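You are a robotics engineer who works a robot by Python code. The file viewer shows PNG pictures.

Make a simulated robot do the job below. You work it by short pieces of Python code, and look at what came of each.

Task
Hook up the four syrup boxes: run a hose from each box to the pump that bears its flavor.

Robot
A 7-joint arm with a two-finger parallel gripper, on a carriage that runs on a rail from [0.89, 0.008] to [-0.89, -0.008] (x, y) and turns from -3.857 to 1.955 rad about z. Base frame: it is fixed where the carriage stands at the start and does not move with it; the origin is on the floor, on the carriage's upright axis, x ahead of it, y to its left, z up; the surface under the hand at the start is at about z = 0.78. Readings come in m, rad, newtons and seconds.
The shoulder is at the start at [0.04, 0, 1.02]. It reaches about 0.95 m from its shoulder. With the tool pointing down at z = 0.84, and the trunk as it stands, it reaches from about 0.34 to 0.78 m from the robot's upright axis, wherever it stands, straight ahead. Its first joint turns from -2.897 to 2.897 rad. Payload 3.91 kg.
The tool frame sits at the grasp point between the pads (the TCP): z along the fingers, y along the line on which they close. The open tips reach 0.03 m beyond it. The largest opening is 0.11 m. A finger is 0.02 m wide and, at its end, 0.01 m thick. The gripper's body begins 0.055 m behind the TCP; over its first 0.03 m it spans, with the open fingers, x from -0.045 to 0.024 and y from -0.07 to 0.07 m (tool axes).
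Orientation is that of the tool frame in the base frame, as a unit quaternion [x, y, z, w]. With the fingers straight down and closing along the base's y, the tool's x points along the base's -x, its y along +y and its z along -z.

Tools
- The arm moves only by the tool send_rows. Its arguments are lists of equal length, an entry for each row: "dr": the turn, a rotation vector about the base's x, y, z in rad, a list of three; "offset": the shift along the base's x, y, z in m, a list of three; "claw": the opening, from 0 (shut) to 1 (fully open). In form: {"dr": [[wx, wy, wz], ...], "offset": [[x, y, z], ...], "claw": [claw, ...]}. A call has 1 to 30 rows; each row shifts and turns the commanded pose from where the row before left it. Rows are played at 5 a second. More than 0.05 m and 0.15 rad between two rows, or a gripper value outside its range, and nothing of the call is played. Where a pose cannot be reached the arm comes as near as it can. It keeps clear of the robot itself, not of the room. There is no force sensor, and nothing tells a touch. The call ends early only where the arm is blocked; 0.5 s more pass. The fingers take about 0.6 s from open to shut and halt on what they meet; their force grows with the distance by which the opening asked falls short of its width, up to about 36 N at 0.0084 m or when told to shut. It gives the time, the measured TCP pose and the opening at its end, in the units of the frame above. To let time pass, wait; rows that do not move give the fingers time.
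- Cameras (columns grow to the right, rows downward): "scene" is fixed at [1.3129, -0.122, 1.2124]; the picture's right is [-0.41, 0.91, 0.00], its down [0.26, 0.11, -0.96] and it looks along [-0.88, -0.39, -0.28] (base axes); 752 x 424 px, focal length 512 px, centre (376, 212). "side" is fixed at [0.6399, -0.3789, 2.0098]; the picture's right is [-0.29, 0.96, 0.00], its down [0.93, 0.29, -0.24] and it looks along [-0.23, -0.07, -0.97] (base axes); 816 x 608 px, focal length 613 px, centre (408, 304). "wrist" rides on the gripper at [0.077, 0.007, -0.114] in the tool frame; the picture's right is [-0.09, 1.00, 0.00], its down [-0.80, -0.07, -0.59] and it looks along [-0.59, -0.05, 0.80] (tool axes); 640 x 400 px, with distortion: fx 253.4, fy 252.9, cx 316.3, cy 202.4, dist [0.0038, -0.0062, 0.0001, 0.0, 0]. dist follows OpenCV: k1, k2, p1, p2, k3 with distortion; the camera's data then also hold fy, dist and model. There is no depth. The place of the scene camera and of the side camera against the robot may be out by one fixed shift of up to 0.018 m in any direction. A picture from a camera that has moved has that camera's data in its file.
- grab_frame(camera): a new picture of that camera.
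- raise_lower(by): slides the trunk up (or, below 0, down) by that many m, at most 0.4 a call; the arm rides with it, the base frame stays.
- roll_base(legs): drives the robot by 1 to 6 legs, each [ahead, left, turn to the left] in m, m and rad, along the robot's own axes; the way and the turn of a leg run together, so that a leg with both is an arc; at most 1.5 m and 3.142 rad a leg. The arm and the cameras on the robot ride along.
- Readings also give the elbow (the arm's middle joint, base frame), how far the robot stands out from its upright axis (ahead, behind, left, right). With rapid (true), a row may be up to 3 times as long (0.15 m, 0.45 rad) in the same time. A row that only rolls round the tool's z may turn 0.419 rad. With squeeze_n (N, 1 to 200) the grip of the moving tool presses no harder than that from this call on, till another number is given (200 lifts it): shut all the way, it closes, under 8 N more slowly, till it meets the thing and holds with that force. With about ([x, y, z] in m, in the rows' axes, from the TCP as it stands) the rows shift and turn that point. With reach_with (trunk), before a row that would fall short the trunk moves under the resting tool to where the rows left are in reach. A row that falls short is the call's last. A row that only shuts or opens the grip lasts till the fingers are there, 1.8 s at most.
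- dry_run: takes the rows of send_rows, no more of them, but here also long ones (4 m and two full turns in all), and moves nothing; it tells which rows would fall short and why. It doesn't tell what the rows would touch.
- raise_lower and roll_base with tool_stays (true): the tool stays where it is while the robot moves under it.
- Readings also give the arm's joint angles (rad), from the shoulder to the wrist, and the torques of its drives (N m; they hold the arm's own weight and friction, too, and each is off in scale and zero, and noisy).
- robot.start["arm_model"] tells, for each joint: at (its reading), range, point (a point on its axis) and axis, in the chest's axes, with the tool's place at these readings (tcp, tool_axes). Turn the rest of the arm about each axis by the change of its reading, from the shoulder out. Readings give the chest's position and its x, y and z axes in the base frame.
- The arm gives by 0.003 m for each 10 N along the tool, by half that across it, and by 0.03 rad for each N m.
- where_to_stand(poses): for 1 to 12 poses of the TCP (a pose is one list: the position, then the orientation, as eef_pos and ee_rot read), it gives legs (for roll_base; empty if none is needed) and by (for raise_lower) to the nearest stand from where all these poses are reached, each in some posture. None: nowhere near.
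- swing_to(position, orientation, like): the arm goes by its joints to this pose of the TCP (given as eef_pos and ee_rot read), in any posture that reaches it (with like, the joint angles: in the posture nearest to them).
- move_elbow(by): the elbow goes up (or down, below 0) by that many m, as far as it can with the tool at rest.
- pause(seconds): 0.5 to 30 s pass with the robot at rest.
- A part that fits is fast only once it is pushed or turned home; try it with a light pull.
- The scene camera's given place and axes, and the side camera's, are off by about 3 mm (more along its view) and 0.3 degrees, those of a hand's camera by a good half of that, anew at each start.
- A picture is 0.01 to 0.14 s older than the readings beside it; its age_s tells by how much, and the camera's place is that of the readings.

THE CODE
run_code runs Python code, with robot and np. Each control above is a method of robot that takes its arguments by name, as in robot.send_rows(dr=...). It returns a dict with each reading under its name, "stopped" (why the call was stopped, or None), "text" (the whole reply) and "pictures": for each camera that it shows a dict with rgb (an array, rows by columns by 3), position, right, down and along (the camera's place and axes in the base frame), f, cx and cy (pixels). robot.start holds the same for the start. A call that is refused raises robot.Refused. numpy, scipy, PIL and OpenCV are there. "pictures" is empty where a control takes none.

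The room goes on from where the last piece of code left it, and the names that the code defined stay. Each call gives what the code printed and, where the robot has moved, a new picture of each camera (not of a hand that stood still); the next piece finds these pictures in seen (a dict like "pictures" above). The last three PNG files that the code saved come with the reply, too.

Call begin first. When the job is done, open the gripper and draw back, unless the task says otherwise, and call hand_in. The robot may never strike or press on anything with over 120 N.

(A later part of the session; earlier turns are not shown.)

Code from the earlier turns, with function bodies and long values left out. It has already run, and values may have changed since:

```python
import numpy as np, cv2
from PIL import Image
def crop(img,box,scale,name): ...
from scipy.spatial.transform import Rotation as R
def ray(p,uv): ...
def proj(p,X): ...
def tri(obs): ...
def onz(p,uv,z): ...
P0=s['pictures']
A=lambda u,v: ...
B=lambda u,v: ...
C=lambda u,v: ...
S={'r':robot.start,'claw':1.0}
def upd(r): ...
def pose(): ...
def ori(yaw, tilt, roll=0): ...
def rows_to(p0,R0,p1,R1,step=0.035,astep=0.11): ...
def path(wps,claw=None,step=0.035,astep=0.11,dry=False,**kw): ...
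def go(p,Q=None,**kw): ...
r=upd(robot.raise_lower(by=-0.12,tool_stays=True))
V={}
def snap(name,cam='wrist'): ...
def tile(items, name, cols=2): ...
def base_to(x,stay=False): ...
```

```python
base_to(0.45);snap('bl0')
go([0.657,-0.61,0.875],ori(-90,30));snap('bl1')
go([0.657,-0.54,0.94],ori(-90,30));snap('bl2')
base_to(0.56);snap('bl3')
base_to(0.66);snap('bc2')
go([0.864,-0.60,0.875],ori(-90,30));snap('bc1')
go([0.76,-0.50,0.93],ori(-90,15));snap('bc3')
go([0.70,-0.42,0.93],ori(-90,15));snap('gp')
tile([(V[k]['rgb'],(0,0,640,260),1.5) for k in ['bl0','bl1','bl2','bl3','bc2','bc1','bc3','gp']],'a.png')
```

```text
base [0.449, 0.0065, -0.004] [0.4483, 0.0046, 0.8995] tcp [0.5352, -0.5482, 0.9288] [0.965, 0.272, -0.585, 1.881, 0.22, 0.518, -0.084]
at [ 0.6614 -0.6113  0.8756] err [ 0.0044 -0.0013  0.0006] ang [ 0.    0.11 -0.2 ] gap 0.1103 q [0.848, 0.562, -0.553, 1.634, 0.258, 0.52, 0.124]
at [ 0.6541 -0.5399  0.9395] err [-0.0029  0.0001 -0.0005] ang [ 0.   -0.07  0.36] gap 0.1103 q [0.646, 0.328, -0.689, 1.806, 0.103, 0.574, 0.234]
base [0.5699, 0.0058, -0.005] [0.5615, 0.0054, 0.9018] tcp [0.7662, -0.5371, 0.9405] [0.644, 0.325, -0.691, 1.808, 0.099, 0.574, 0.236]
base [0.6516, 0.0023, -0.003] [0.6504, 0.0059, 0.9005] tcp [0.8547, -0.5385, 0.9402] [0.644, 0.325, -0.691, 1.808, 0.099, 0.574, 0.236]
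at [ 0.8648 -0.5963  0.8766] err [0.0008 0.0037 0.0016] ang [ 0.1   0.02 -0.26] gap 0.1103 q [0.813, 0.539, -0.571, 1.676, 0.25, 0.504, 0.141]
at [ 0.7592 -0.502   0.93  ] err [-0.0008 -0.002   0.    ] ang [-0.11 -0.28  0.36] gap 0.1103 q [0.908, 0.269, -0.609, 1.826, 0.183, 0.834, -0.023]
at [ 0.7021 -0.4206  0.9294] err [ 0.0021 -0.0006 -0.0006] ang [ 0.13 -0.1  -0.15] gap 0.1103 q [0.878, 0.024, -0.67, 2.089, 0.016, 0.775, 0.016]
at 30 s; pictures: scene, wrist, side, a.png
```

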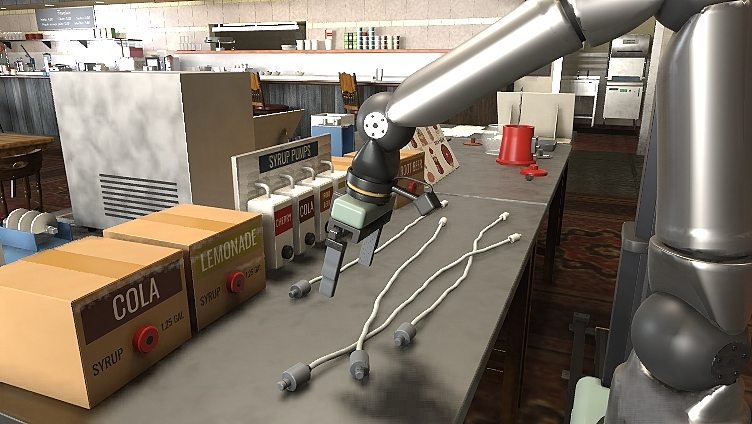

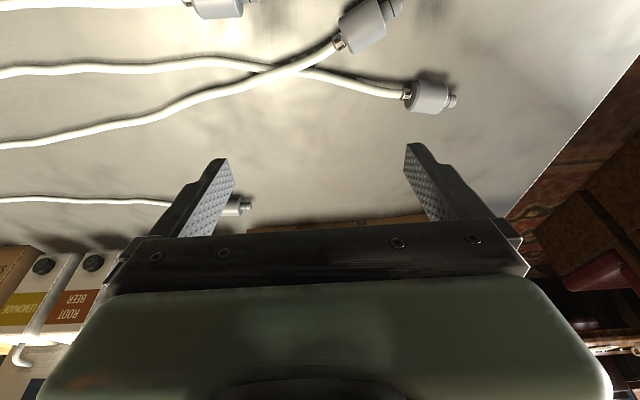

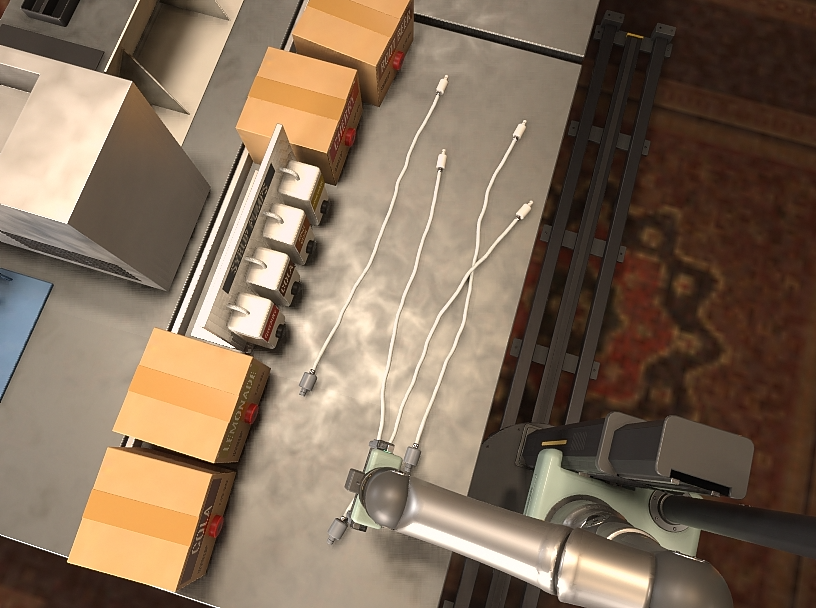

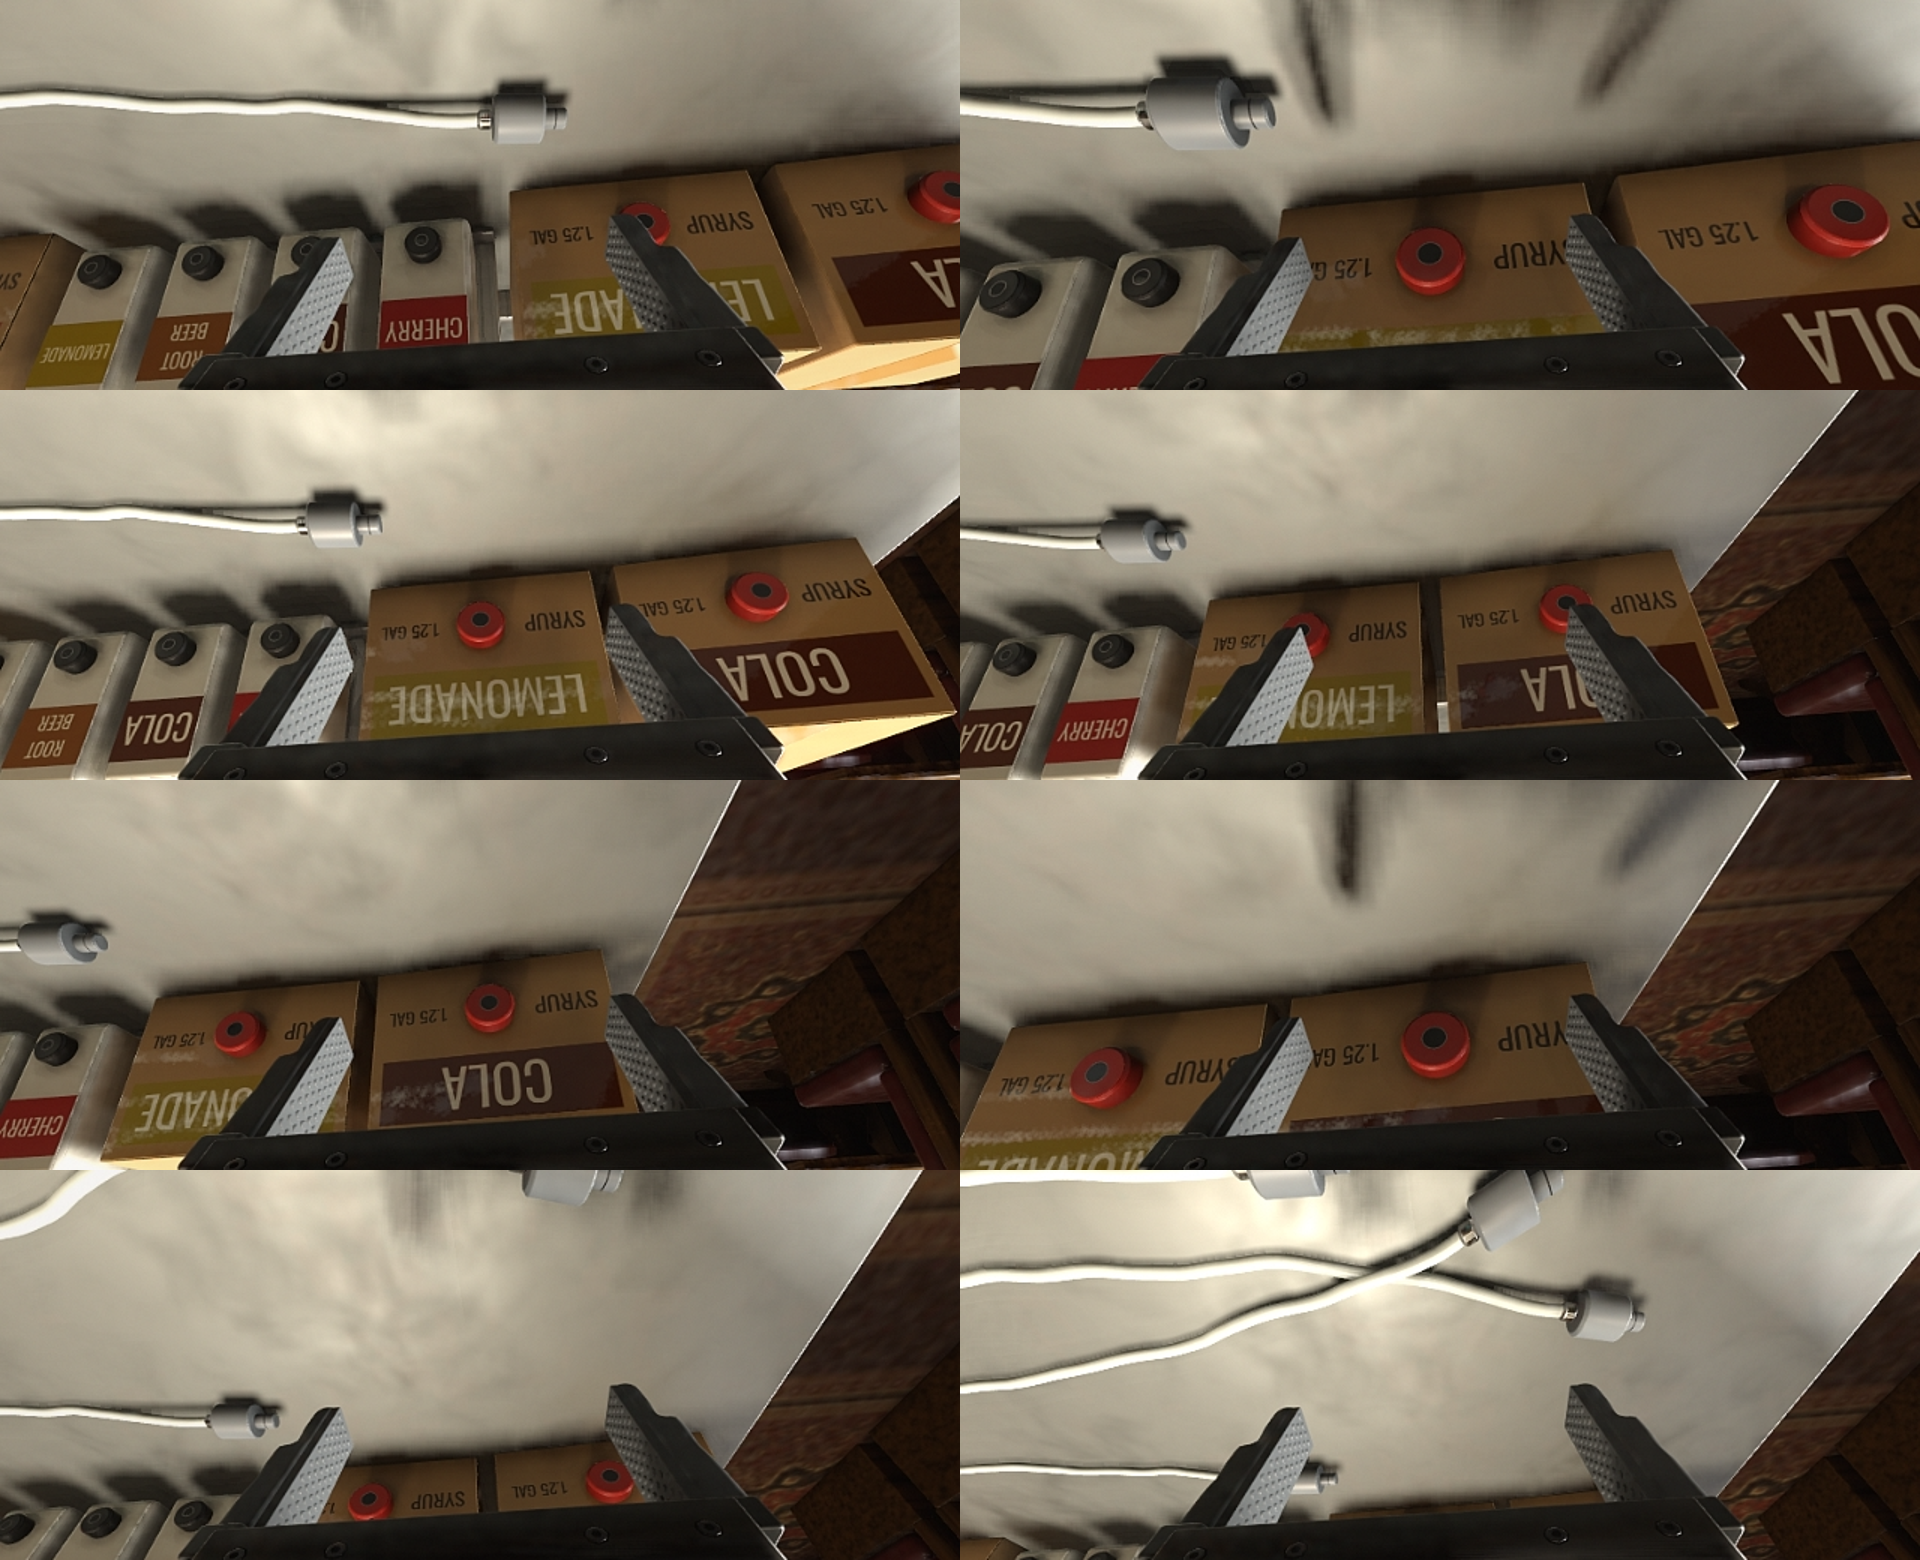

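```python
from scipy import ndimage as ndi
from scipy.optimize import least_squares, minimize
ports0={'blem':[0.657,-0.6767,0.8399],'bcola':[0.8639,-0.6663,0.8426],'bch':[0.0579,-0.6809,0.8365],'brb':[-0.1482,-0.6386,0.8356],
'pch':[0.494,-0.6799,0.8399],'pcola':[0.4038,-0.6803,0.8389],'prb':[0.3143,-0.6801,0.839],'plem':[0.2239,-0.6817,0.8372]}
def circ(c,n,r,N=40):
    n=np.array(n,float);n/=np.linalg.norm(n);a=np.cross(n,[0,0,1.]);a/=np.linalg.norm(a);b=np.cross(n,a)
    t=np.linspace(0,2*np.pi,N,endpoint=False)
    return np.array(c)+r*(np.outer(np.cos(t),a)+np.outer(np.sin(t),b))
def samp(im,uv): return ndi.map_coordinates(im,[uv[...,1],uv[...,0]],order=1,mode='nearest')
def det_port(p,c,kind,n=(0,1,0),rng=14):
    im=np.asarray(p['rgb']).astype(float);c2=proj(p,c)
    if not(15<c2[0]<625 and 10<c2[1]<235):return None
    if kind=='b':
        f=(im[...,0]-im[...,1])/(im[...,0]+im[...,1]+20)
        ri=proj(p,circ(c,n,0.005));ro=proj(p,circ(c,n,0.0095));ri2=proj(p,circ(c,n,0.0063));ro2=proj(p,circ(c,n,0.0080))
        sc=lambda d:(samp(f,ro+d)+samp(f,ro2+d)-samp(f,ri+d)-samp(f,ri2+d)).mean(-1)/2
    else:
        f=np.log(im.mean(2)+10)
        rr=proj(p,circ(c,n,0.0055));ri=proj(p,circ(c,n,0.0035));ro=proj(p,circ(c,n,0.008));ro2=proj(p,circ(c,n,0.011))
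        sc=lambda d:(samp(f,rr+d)-np.maximum(samp(f,ri+d),samp(f,ro+d))).mean(-1)-0.3*samp(f,ro2+d).std(-1)
    g=np.arange(-rng,rng+.1,0.5);D=np.stack(np.meshgrid(g,g),-1).reshape(-1,1,2)
    v=sc(D);d=D[np.argmax(v),0]
    o=minimize(lambda d:-sc(d),d,method='Nelder-Mead',options={'initial_simplex':d+np.array([[0,0],[.4,0],[0,.4]]),'xatol':.02})
    return c2+o.x,-o.fun,o.x
OBS={}
items=[]
for k,c in ports0.items():
    for vn,p in V.items():
        o=det_port(p,c,k[0])
        if o is None:continue
        if o[1]>(0.3 if k[0]=='b' else 0.08):
            OBS.setdefault(k,[]).append((vn,o[0]))
            im=np.asarray(p['rgb']).copy();u,v=o[0];x0,y0=int(u)-20,int(v)-20
            t=np.array(Image.fromarray(im).crop((x0,y0,x0+40,y0+40)).resize((160,160),Image.BICUBIC))
            t=(255*(t/255.)**0.6).astype(np.uint8)
            cv2.circle(t,(int((u-x0+.5)*4),int((v-y0+.5)*4)),2,(0,255,0),-1);cv2.putText(t,f'{k} {vn} {o[1]:.2f}',(2,12),0,0.42,(255,255,0))
            items.append((t,(0,0,160,160),1))
tile(items,'a.png',cols=10)
for k,l in OBS.items():
    print(k,*tri([(V[vn],uv) for vn,uv in l]),[vn for vn,_ in l])
```

```text
blem [ 0.4748 -0.4512  0.9564] [0.0] ['ph1']
pch [ 0.4909 -0.6639  0.8335] [0.0062, 0.0027, 0.0036] ['ph1', 'bl0', 'bl3']
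pcola [ 0.4012 -0.6663  0.8289] [0.0016, 0.0005, 0.0007, 0.0015] ['ch3', 'pp1', 'bl0', 'bl2']
prb [ 0.3108 -0.6674  0.8303] [0.001, 0.0005, 0.0078, 0.0007, 0.0017, 0.0014, 0.0033] ['ch2', 'ch3', 'pr1', 'ph1', 'pp1', 'bl0', 'bl2']
plem [ 0.2205 -0.668   0.8309] [0.0018, 0.001, 0.0067, 0.0006, 0.0021, 0.0018] ['ch2', 'ch3', 'pl1', 'pc1', 'pp1', 'bl0']
at 30 s; pictures: a.png
```

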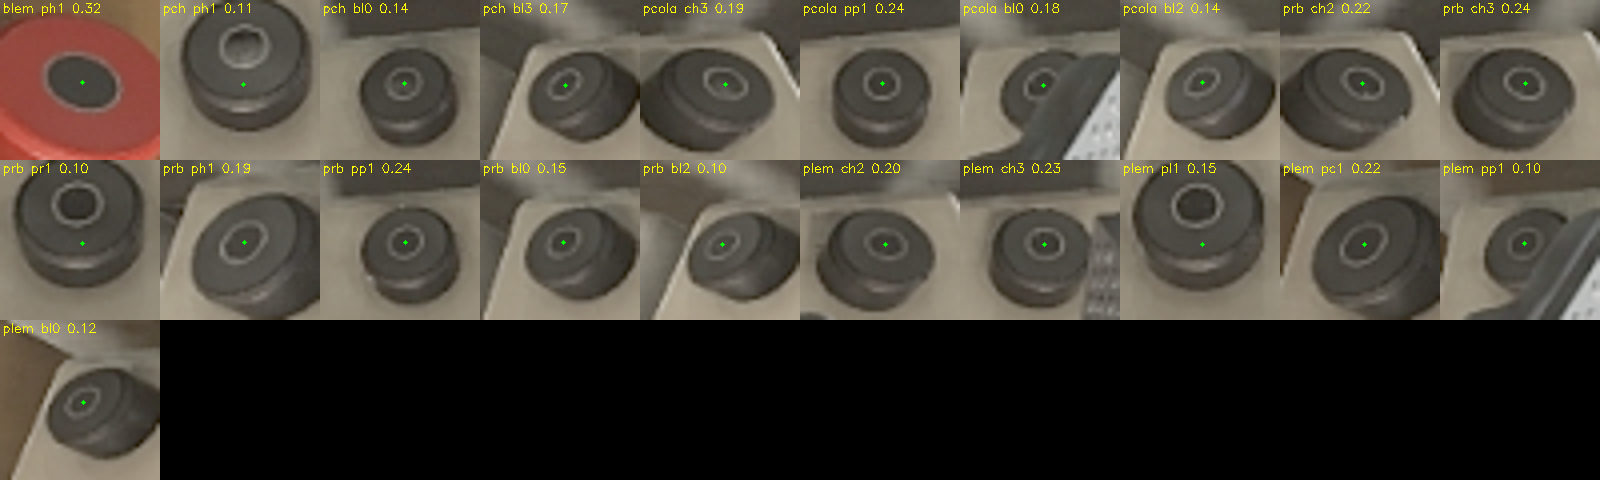

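```python
shift=np.array([-0.003,0.013,-0.009])
OBS={};items=[]
for k,c in ports0.items():
    c=np.array(c)+shift
    for vn,p in V.items():
        o=det_port(p,c,k[0],rng=7)
        if o is None:continue
        if o[1]>(0.2 if k[0]=='b' else 0.12):
            OBS.setdefault(k,[]).append((vn,o[0]))
            im=np.asarray(p['rgb']).copy();u,v=o[0];x0,y0=int(u)-20,int(v)-20
            t=np.array(Image.fromarray(im).crop((x0,y0,x0+40,y0+40)).resize((160,160),Image.BICUBIC))
            t=(255*(t/255.)**0.6).astype(np.uint8)
            cv2.circle(t,(int((u-x0+.5)*4),int((v-y0+.5)*4)),2,(0,255,0),-1);cv2.putText(t,f'{k} {vn} {o[1]:.2f}',(2,12),0,0.42,(255,255,0))
            items.append((t,(0,0,160,160),1))
tile(items,'a.png',cols=10)
for k,l in OBS.items():
    print(k,*tri([(V[vn],uv) for vn,uv in l]),[vn for vn,_ in l])
```

```text
blem [ 0.6563 -0.6626  0.83  ] [0.0019, 0.0008, 0.0008, 0.001, 0.001, 0.0011, 0.0005] ['ph1', 'pp1', 'bl1', 'bl2', 'bc2', 'bc1', 'bc3']
bcola [ 0.8621 -0.6538  0.8293] [0.0006, 0.0012, 0.0009, 0.0013, 0.0001, 0.0004] ['bl1', 'bl2', 'bl3', 'bc2', 'bc1', 'bc3']
bch [ 0.0553 -0.669   0.8294] [0.0007, 0.0007, 0.0006, 0.0004, 0.0008, 0.0004] ['rb1', 'ch1', 'ch2', 'ch3', 'pl1', 'pr1']
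brb [-0.1501 -0.6267  0.8288] [0.001, 0.0003, 0.0011, 0.0007] ['rb1', 'ch1', 'ch2', 'ch3']
pch [ 0.4908 -0.6632  0.8299] [0.0001, 0.0001] ['pp1', 'bl3']
pcola [ 0.4011 -0.6663  0.8295] [0.0011, 0.001, 0.0003] ['ch3', 'pp1', 'bl0']
prb [ 0.3105 -0.6667  0.8297] [0.0001, 0.0006, 0.0007, 0.0004, 0.001, 0.0006] ['ch2', 'ch3', 'pr1', 'ph1', 'pp1', 'bl0']
plem [ 0.2204 -0.6675  0.83  ] [0.0005, 0.0007, 0.0001, 0.0004, 0.0012, 0.0002] ['ch1', 'ch2', 'ch3', 'pl1', 'pc1', 'ph1']
at 30 s; pictures: a.png
```

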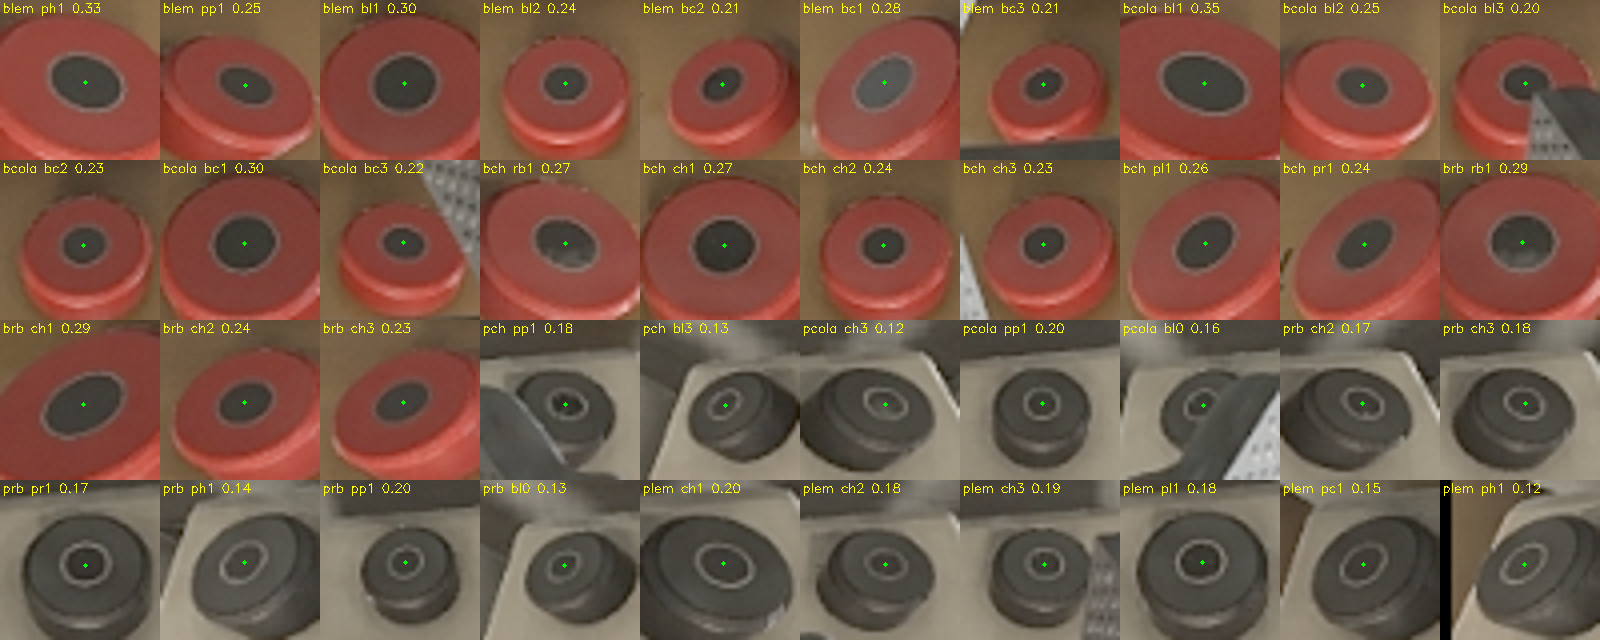

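```python
PORT={k:tri([(V[vn],uv) for vn,uv in l])[0] for k,l in OBS.items()}
PORT['pch']=np.array([0.4912,-0.6652,0.8297])
def sc(u,v,s,ox=0,oy=0):return ((u-ox+.5)/s-.5,(v-oy+.5)/s-.5)
E={'rb':[('rb1',sc(432,295,2.2),sc(875,291,2.2)),('rb2',sc(239,305,2.2),sc(684,298,2.2)),('ch2',sc(70,92,1.5,0,-90),sc(324,91,1.5,0,-90))],
'ch':[('ch1',sc(484,319,2.2),sc(917,283,2.2)),('rb2',sc(733,338,2.2),sc(1129,304,2.2)),('ch2',sc(362,115,1.5,0,-90),sc(586,98,1.5,0,-90))],
'lem':[('bl1',sc(1283,210,1.5,960),sc(1584,184,1.5,960)),('bl2',sc(371,590,1.5,0,390),sc(590,572,1.5,0,390)),('bl0',sc(511,191,1.5),sc(748,171,1.5)),('bc2',sc(156,998,1.5,0,780),sc(360,981,1.5,0,780))],
'cola':[('bc1',sc(1292,998,1.5,960,780),sc(1586,963,1.5,960,780)),('bc2',sc(378,977,1.5,0,780),sc(600,950,1.5,0,780)),('bl2',sc(614,567,1.5,0,390),sc(856,538,1.5,0,390))]}
for k,l in E.items():
    a=tri([(V[v],p) for v,p,q in l]);b=tri([(V[v],q) for v,p,q in l]);d=b[0]-a[0]
    print(k,a,b,np.degrees(np.arctan2(d[1],d[0])))
    for v,p,q in l:
        d=onz(V[v],q,0.78)-onz(V[v],p,0.78);print('   ',np.degrees(np.arctan2(d[1],d[0])).round(2),np.linalg.norm(d).round(4))
T={'rb':[B(395,122),B(692,230)],'ch':[B(197,447),B(516,534),B(619,245),B(311,165)],'lem':[C(50,131),C(392,233),C(260,605)],'cola':[C(252,645),C(130,1046),C(0,579)]}
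for k,l in T.items():
    X=np.array([onz(P0['side'],q,0.93) for q in l]);d=np.diff(X,axis=0);print(k,np.degrees(np.arctan2(d[:,1],d[:,0])).round(2))
tile([(V['bl1']['rgb'],(100,30,230,120),7),(V['bl0']['rgb'],(290,35,420,125),7),(V['rb1']['rgb'],(215,0,345,90),7),(V['rb2']['rgb'],(60,0,190,90),7)],'a.png')
```

```text
rb (array([-0.2437, -0.6272,  0.7814]), [0.0008, 0.0004, 0.0004]) (array([-0.058 , -0.6496,  0.7804]), [0.0011, 0.0007, 0.0004]) -6.866556251778174
    -6.62 0.1889
    -6.34 0.1887
    -6.49 0.1883
ch (array([-0.0371, -0.6789,  0.7826]), [0.0009, 0.0001, 0.001]) (array([ 0.1505, -0.6821,  0.7801]), [0.0009, 0.0004, 0.0006]) -0.9803224124208493
    -0.05 0.19
    0.39 0.187
    -0.22 0.1888
lem (array([ 0.5627, -0.6773,  0.7807]), [0.0005, 0.0007, 0.0003, 0.0006]) (array([ 0.7513, -0.676 ,  0.7818]), [0.0012, 0.0009, 0.0009, 0.0005]) 0.40455033871013346
    0.0 0.1892
    0.07 0.1894
    -0.18 0.1913
    0.04 0.1888
cola (array([ 0.7696, -0.6695,  0.7831]), [0.0013, 0.0015, 0.0002]) (array([ 0.9558, -0.6597,  0.7829]), [0.0003, 0.0012, 0.001]) 3.0187098398096275
    2.57 0.1893
    3.21 0.1899
    3.51 0.1878
rb [84.75]
ch [  90.63 -179.31  -89.22]
lem [90.65  0.83]
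cola [   3.6  -141.59]
at 30 s; pictures: a.png
```

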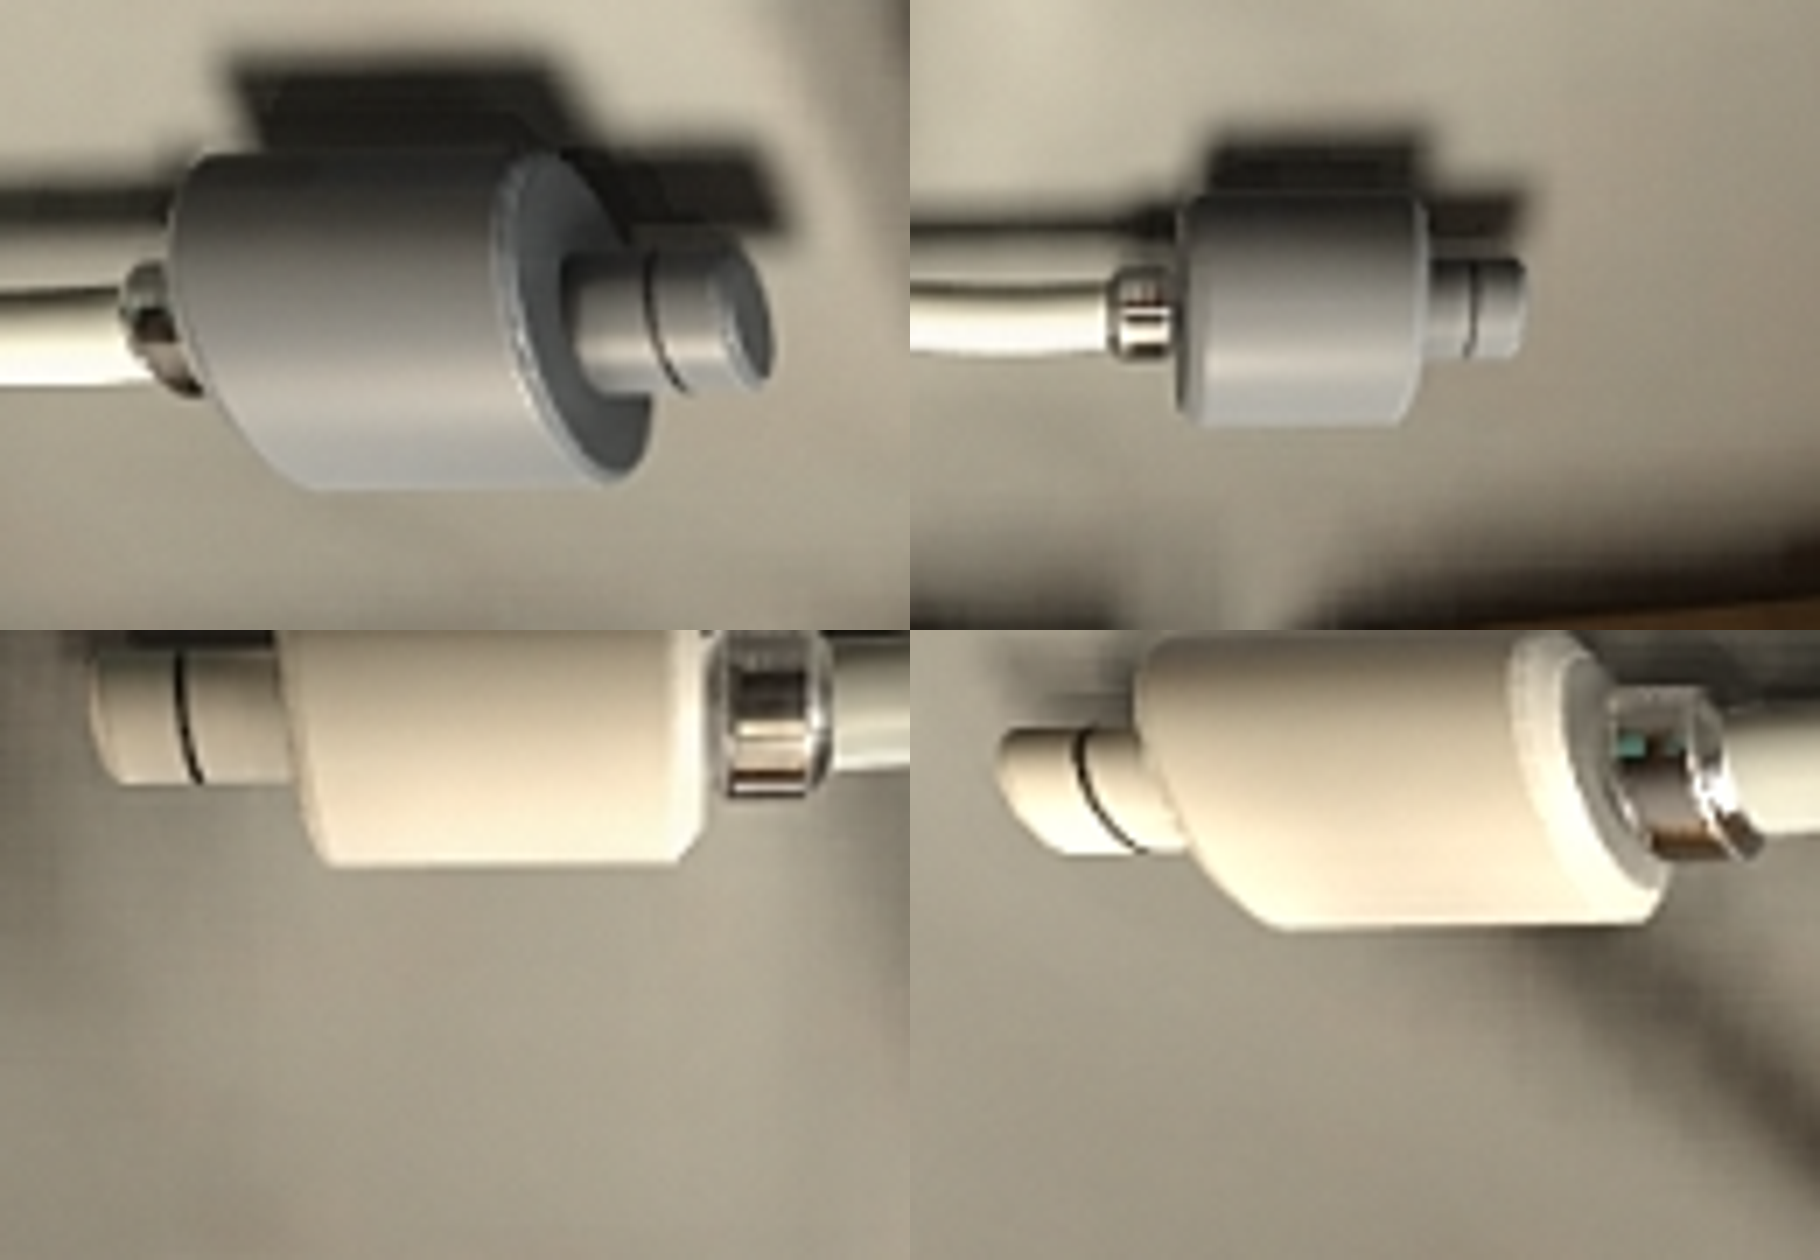

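```python
HEAD={'brb':-96,'bch':-89.7,'blem':-89.7,'bcola':-86.7,'pch':-89.5,'pcola':-89.5,'prb':-89.5,'plem':-89.5}
DIM={'g':dict(R=0.014,L=0.032,r=0.006,l=0.014),'w':dict(R=0.010,L=0.028,r=0.0045,l=0.013)}
def axis(yaw,pitch):
    y,p=np.radians([yaw,pitch]);return np.array([np.cos(y)*np.cos(p),np.sin(y)*np.cos(p),np.sin(p)])
def cyl_sil(p,c,a,rad,s0,s1,ch=0.001,N=12,M=16):
    # silhouette sample points (3D) of a cylinder along a from s0 to s1, seen from the camera
    o=np.array(p['position'])-c;h=o@a;e=o-h*a;d=np.linalg.norm(e);e/=d;g=np.cross(a,e)
    al=np.arccos(min(rad/d,1));out=[];nr=[];tag=[]
    for sg in(1,-1):
        n=np.cos(al)*e+sg*np.sin(al)*g
        for t in np.linspace(s0+ch*1.5,s1-ch*1.5,N):out.append(c+a*t+rad*n);nr.append(n);tag.append(0)
    for s_,sg in((s1,1),(s0,-1)):
        facing=(h-s_)*sg>0
        ts=np.linspace(al,2*np.pi-al,M+2)[1:-1] if facing else np.linspace(-al,al,M+2)[1:-1]
        for t in ts:
            n=np.cos(t)*e+np.sin(t)*g;out.append(c+a*(s_-sg*ch*0.3)+(rad-ch*0.3)*n);nr.append(n*0.5+a*sg);tag.append(sg)
    return np.array(out),np.array(nr),np.array(tag)
def hull(p,c,a,rad,s0,s1):
    q=np.vstack([proj(p,circ(c+a*s0,a,rad)),proj(p,circ(c+a*s1,a,rad))]).astype(np.float32)
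    return cv2.convexHull(q)
def plug_pts(p,c,a,D):
    X1,n1,t1=cyl_sil(p,c,a,D['R'],-D['L']/2,D['L']/2);X2,n2,t2=cyl_sil(p,c,a,D['r'],D['L']/2,D['L']/2+D['l'],N=6,M=8)
    return np.vstack([X1,X2]),np.vstack([n1,n2]),np.r_[t1,t2+10]
def overlay(p,plugs=(),pts=(),box=None,scale=6,half=(60,45),gamma=0.8):
    if box is None:
        u,v=proj(p,plugs[0][0] if plugs else pts[0]);box=(int(u)-half[0],int(v)-half[1],int(u)+half[0],int(v)+half[1])
    x0,y0,x1,y1=box
    t=np.array(Image.fromarray(np.asarray(p['rgb']).astype(np.uint8)).crop(box).resize(((x1-x0)*scale,(y1-y0)*scale),Image.BICUBIC))
    t=np.ascontiguousarray((255*(t/255.)**gamma).astype(np.uint8))
    f=lambda q:(int(round((q[0]-x0+.5)*scale-.5)),int(round((q[1]-y0+.5)*scale-.5)))
    for c,a,D in plugs:
        X,_,_=plug_pts(p,np.array(c),a,D)
        for q in proj(p,X):cv2.circle(t,f(q),1,(0,255,0),-1)
    for X in pts:
        for q in np.atleast_2d(proj(p,X)):cv2.circle(t,f(q),2 if np.ndim(X)==1 else 1,(0,255,255),-1)
    return (t,(0,0,t.shape[1],t.shape[0]),1)
def edge_fit(ps,unpack,x0,sig,rngs=(5,3,2,1.5),mask=None,wprior=1.0):
    x=np.array(x0,float);x0=np.array(x0,float);sig=np.array(sig,float)
    ims=[ndi.gaussian_filter(np.sqrt(np.asarray(p['rgb']).astype(float)),(0.6,0.6,0)) for p in ps]
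    for rng in rngs:
        c,a,D=unpack(x);T=[]
        for p,im in zip(ps,ims):
            X,n,tag=plug_pts(p,c,a,D);q=proj(p,X)
            # image normal from neighbouring samples
            nn=np.zeros_like(q)
            for i in range(len(q)):
                js=[j for j in(i-1,i+1) if 0<=j<len(q) and tag[j]==tag[i] and np.linalg.norm(X[j]-X[i])<0.006]
                js=js+[i] if len(js)<2 else js
                tt=q[js[0]]-q[js[-1]];tt/=np.linalg.norm(tt)+1e-9;nn[i]=[tt[1],-tt[0]]
            ok=(q[:,0]>2)&(q[:,0]<im.shape[1]-3)&(q[:,1]>2)&(q[:,1]<im.shape[0]-3)
            hb=hull(p,c,a,D['R'],-D['L']/2,D['L']/2);hs_=hull(p,c,a,D['r'],D['L']/2,D['L']/2+D['l']);hh=hull(p,c,a,0.0065,-D['L']/2-0.03,-D['L']/2)
            for i in range(len(q)):
                pt=(float(q[i,0]),float(q[i,1]))
                if tag[i]>=9 and (tag[i]==9 or cv2.pointPolygonTest(hb,pt,True)>-1.5):ok[i]=False
                if tag[i]==1 and cv2.pointPolygonTest(hs_,pt,True)>-1.5:ok[i]=False
                if tag[i]==-1 and cv2.pointPolygonTest(hh,pt,True)>-1.5:ok[i]=False
            if mask is not None:ok&=mask(p,q,tag)
            ts=np.arange(-rng,rng+.01,.25);Q=q[:,None]+nn[:,None]*ts[None,:,None]
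            g=np.sqrt(sum((samp(im[...,k],Q+nn[:,None]*.5)-samp(im[...,k],Q-nn[:,None]*.5))**2 for k in range(3)))
            j=np.argmax(g*np.exp(-0.5*(ts/(rng*1.2))**2),1);w=np.clip(g[np.arange(len(q)),j]/1.0,0,1)*ok
            T.append((q+nn*ts[j][:,None],nn,w))
        def res(x):
            c,a,D=unpack(x);o=[]
            for p,(tq,nn,w) in zip(ps,T):o.append(((proj(p,plug_pts(p,c,a,D)[0])-tq)*nn).sum(1)*w)
            return np.r_[np.concatenate(o),wprior*(x-x0)/sig]
        o=least_squares(res,x,loss='soft_l1',f_scale=0.5,x_scale=sig);x=o.x
    return x,np.sqrt(np.mean(o.fun**2))
vs=['bl0','bl1','bl2','bl3','bc2','pp1']
up=lambda x:(x[:3],axis(x[3],x[4]),dict(R=x[5],L=x[6],r=x[7],l=x[8]))
x,e=edge_fit([V[v] for v in vs],up,[0.5645,-0.594,0.7945,-8,0,0.014,0.032,0.006,0.014],[.01,.01,.01,10,10,.005,.005,.005,.005]);print(x,e)
it=[overlay(V[v],[up(x)],scale=5) for v in vs]
vs=['rb1','rb2']
x2,e=edge_fit([V[v] for v in vs],up,[-0.148,-0.5285,0.790,174,0,0.010,0.028,0.0045,0.013],[.01,.01,.01,10,10,.005,.005,.005,.005],rngs=(8,6,4,3,2));print(x2,e)
it+=[overlay(V[v],[up(x2)],scale=5) for v in vs]
tile(it,'a.png',cols=3)
```

```text
[ 0.5661 -0.5944  0.7941 -4.1936  0.4799  0.0135  0.0288  0.0046  0.0154] 0.6059346236168598
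[ -0.1428  -0.5291   0.7896 179.122   -5.5077   0.0097   0.029    0.0049   0.0156] 0.6859502359397585
at 30 s; pictures: a.png
```

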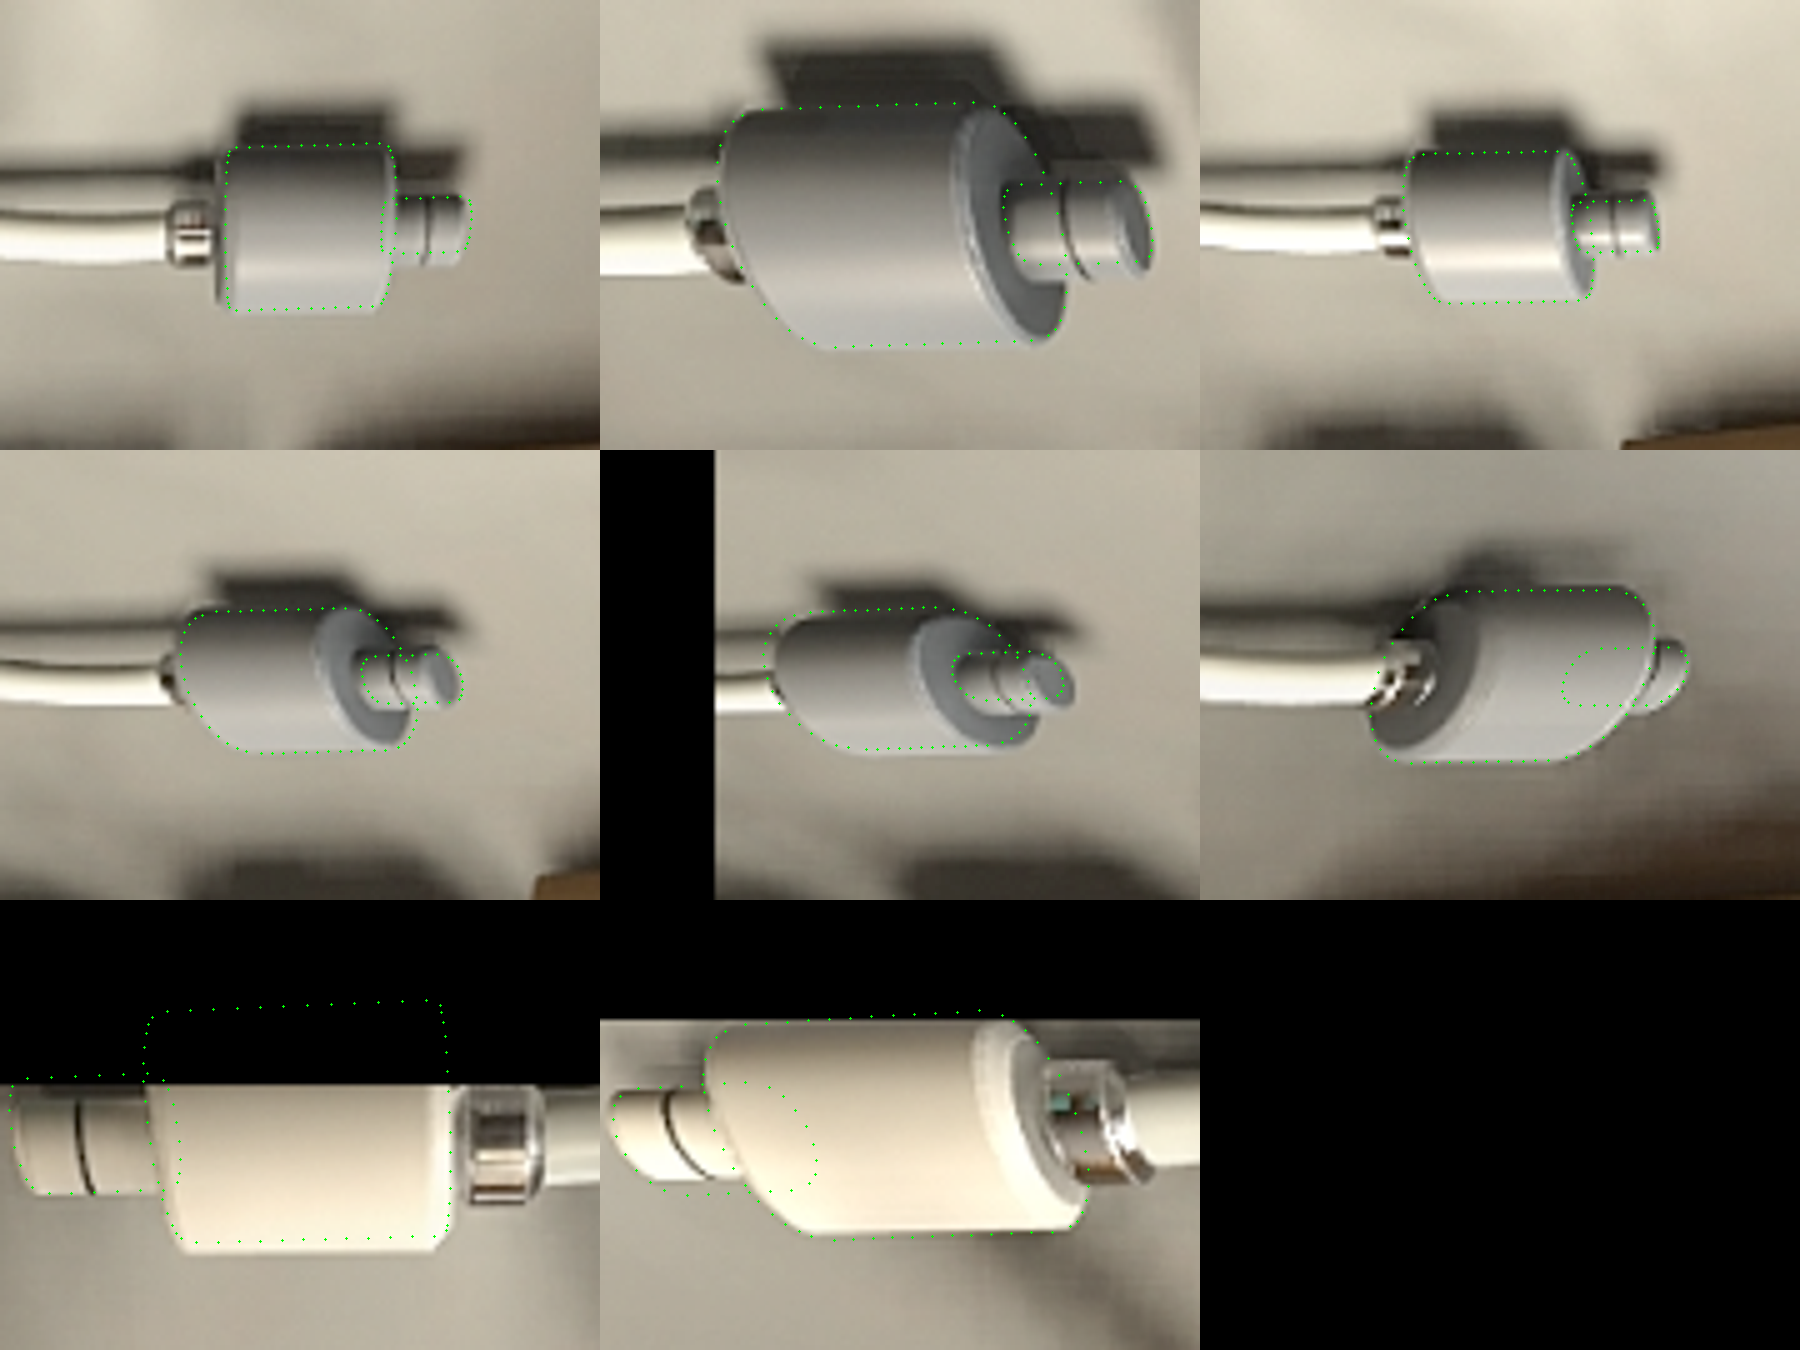

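```python
DIM={'g':dict(R=0.014,L=0.030,r=0.006,l=0.0145),'w':dict(R=0.010,L=0.029,r=0.0045,l=0.0145)}
# commanded-pose tracker: averages the reading noise
T={}
def meas(): r=S['r'];return np.array(r['eef_pos']),R.from_quat(r['ee_rot'])
def reset():
    p,Q=meas();T.update(p=p,Q=Q,rp=[np.zeros(3)],rq=[np.zeros(3)])
def pose():
    return T['p']+np.mean(T['rp'][-8:],0),R.from_rotvec(np.mean(T['rq'][-8:],0))*T['Q']
def send(dr,off,claw,learn=True,**kw):
    r=upd(robot.send_rows(dr=dr,offset=off,claw=claw,**kw))
    for w,o in zip(dr,off):T['p']=T['p']+np.array(o);T['Q']=R.from_rotvec(w)*T['Q']
    p,Q=meas();e=p-T['p'];eq=(Q*T['Q'].inv()).as_rotvec()
    if r.get('stopped') or 'short' in r['text']:print(r['text']);reset()
    elif learn:T['rp'].append(e);T['rq'].append(eq)
    return r
def path(wps,claw=None,step=0.035,astep=0.11,dry=False,learn=True,hold=0,quiet=False,**kw):
    if claw is None: claw=S['claw']
    p,Q=pose();dr=[];off=[]
    for p1,R1 in wps:
        if R1 is None:R1=Q
        a,b=rows_to(p,Q,p1,R1,*((9,9) if dry else (step,astep)));dr+=a;off+=b;p=np.array(p1,float);Q=R1
    if dry:return robot.dry_run(dr=dr,offset=off,claw=[claw]*len(dr))['text']
    dr+=[[0,0,0]]*hold;off+=[[0,0,0]]*hold
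    S['claw']=claw
    for i in range(0,len(dr),30):
        r=send(dr[i:i+30],off[i:i+30],[claw]*len(dr[i:i+30]),learn=learn,**kw)
        if r.get('stopped') or 'short' in r['text']:raise RuntimeError('stopped')
    pp,QQ=meas()
    if not quiet:print('at',pp,'err mm',((pp-p)*1000).round(1),'ang',np.degrees((QQ*Q.inv()).as_rotvec()).round(2),'gap',r['finger_gap'],'q',r['joint angles'])
    return r
def grip(c,n=3,**kw):
    S['claw']=c;r=send([[0,0,0]]*n,[[0,0,0]]*n,[c]*n,learn=False,**kw);print('gap',r['finger_gap'],'at',r['eef_pos']);return r
def base_to(x,stay=False):
    d=x-S['r']['chest position'][0]
    r=upd(robot.roll_base(legs=[[d,0,0]],tool_stays=True) if stay else robot.roll_base(legs=[[d,0,0]]));reset()
    print('base',r['chest position'],'tcp',r['eef_pos'],r['joint angles']);return r
def trunk(by,stay=True):
    r=upd(robot.raise_lower(by=by,tool_stays=stay));reset();print('trunk',r['chest position'],'tcp',r['eef_pos'],r['joint angles']);return r
# camera mount as given
ms=[]
for p in V.values():
    Rc=np.stack([p['right'],p['down'],p['along']],1);ms.append((p['Q'].inv().apply(p['position']-p['tcp']),p['Q'].inv()*R.from_matrix(Rc)))
CM=[np.mean([m[0] for m in ms],0),R.concatenate([m[1] for m in ms]).mean()]
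print(CM[0],np.std([m[0] for m in ms],0),CM[1].as_matrix().T)
def camat(p,tcp,Q):
    p=dict(p);M=(Q*CM[1]).as_matrix();p.update(position=tcp+Q.apply(CM[0]),right=M[:,0],down=M[:,1],along=M[:,2],tcp=tcp,Q=Q);return p
def toolcam(p):return camat(p,np.zeros(3),R.identity())
def snap(name,cam='wrist'):
    r=robot.grab_frame(camera=cam);p=dict(r['pictures'][cam])
    p['mtcp'],p['mQ']=meas();p['gap']=S['r']['finger_gap']
    if cam=='wrist':p=camat(p,*pose())
    else:p['position']=np.array(p['position'])+shift
    V[name]=p;return p
GZ={'g':0.021,'w':0.0255}
def tcp_for(c,Q,gz):return np.array(c)-Q.apply([0,0,gz])
reset()
base_to(0.42)
g1=np.array([0.5661,-0.5944,0.794]);Qg=ori(-5,30,-5)
print(Qg.as_matrix().T)
wp=[(tcp_for(g1,Qg,GZ['g'])+[0,0.03,0.09],Qg)]
print(path(wp,dry=True));path(wp,claw=0.45)
p=snap('g1a')
tc=toolcam(V['gp'])
tile([overlay(p,[(g1,axis(-4,0),DIM['g'])]),overlay(tc,pts=[np.array([[sx*.01,sy*.0552,.03] for sx in(1,-1) for sy in(1,-1)])],box=(200,120,440,210),scale=5)],'a.png',cols=1)
```

```text
[ 0.0768  0.0068 -0.1158] [0.0009 0.0007 0.0007] [[-0.088   0.9961  0.0003]
 [-0.8014 -0.0706 -0.5939]
 [-0.5916 -0.0525  0.8045]]
base [0.4197, 0.0031, 0.9017] tcp [0.4717, -0.4232, 0.9294] [0.874, 0.024, -0.667, 2.089, 0.003, 0.773, 0.028]
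[[-0.8665  0.0321 -0.4981]
 [ 0.0868  0.9924 -0.0872]
 [ 0.4915 -0.1188 -0.8627]]
every row is in reach
at [ 0.557  -0.5603  0.9029] err mm [1.2 1.6 0.8] ang [-0.42  0.19 -0.02] gap 0.0491 q [1.339, 0.489, -0.321, 1.609, 0.773, 1.089, -1.936]
at 36 s; pictures: scene, wrist, side, a.png
```

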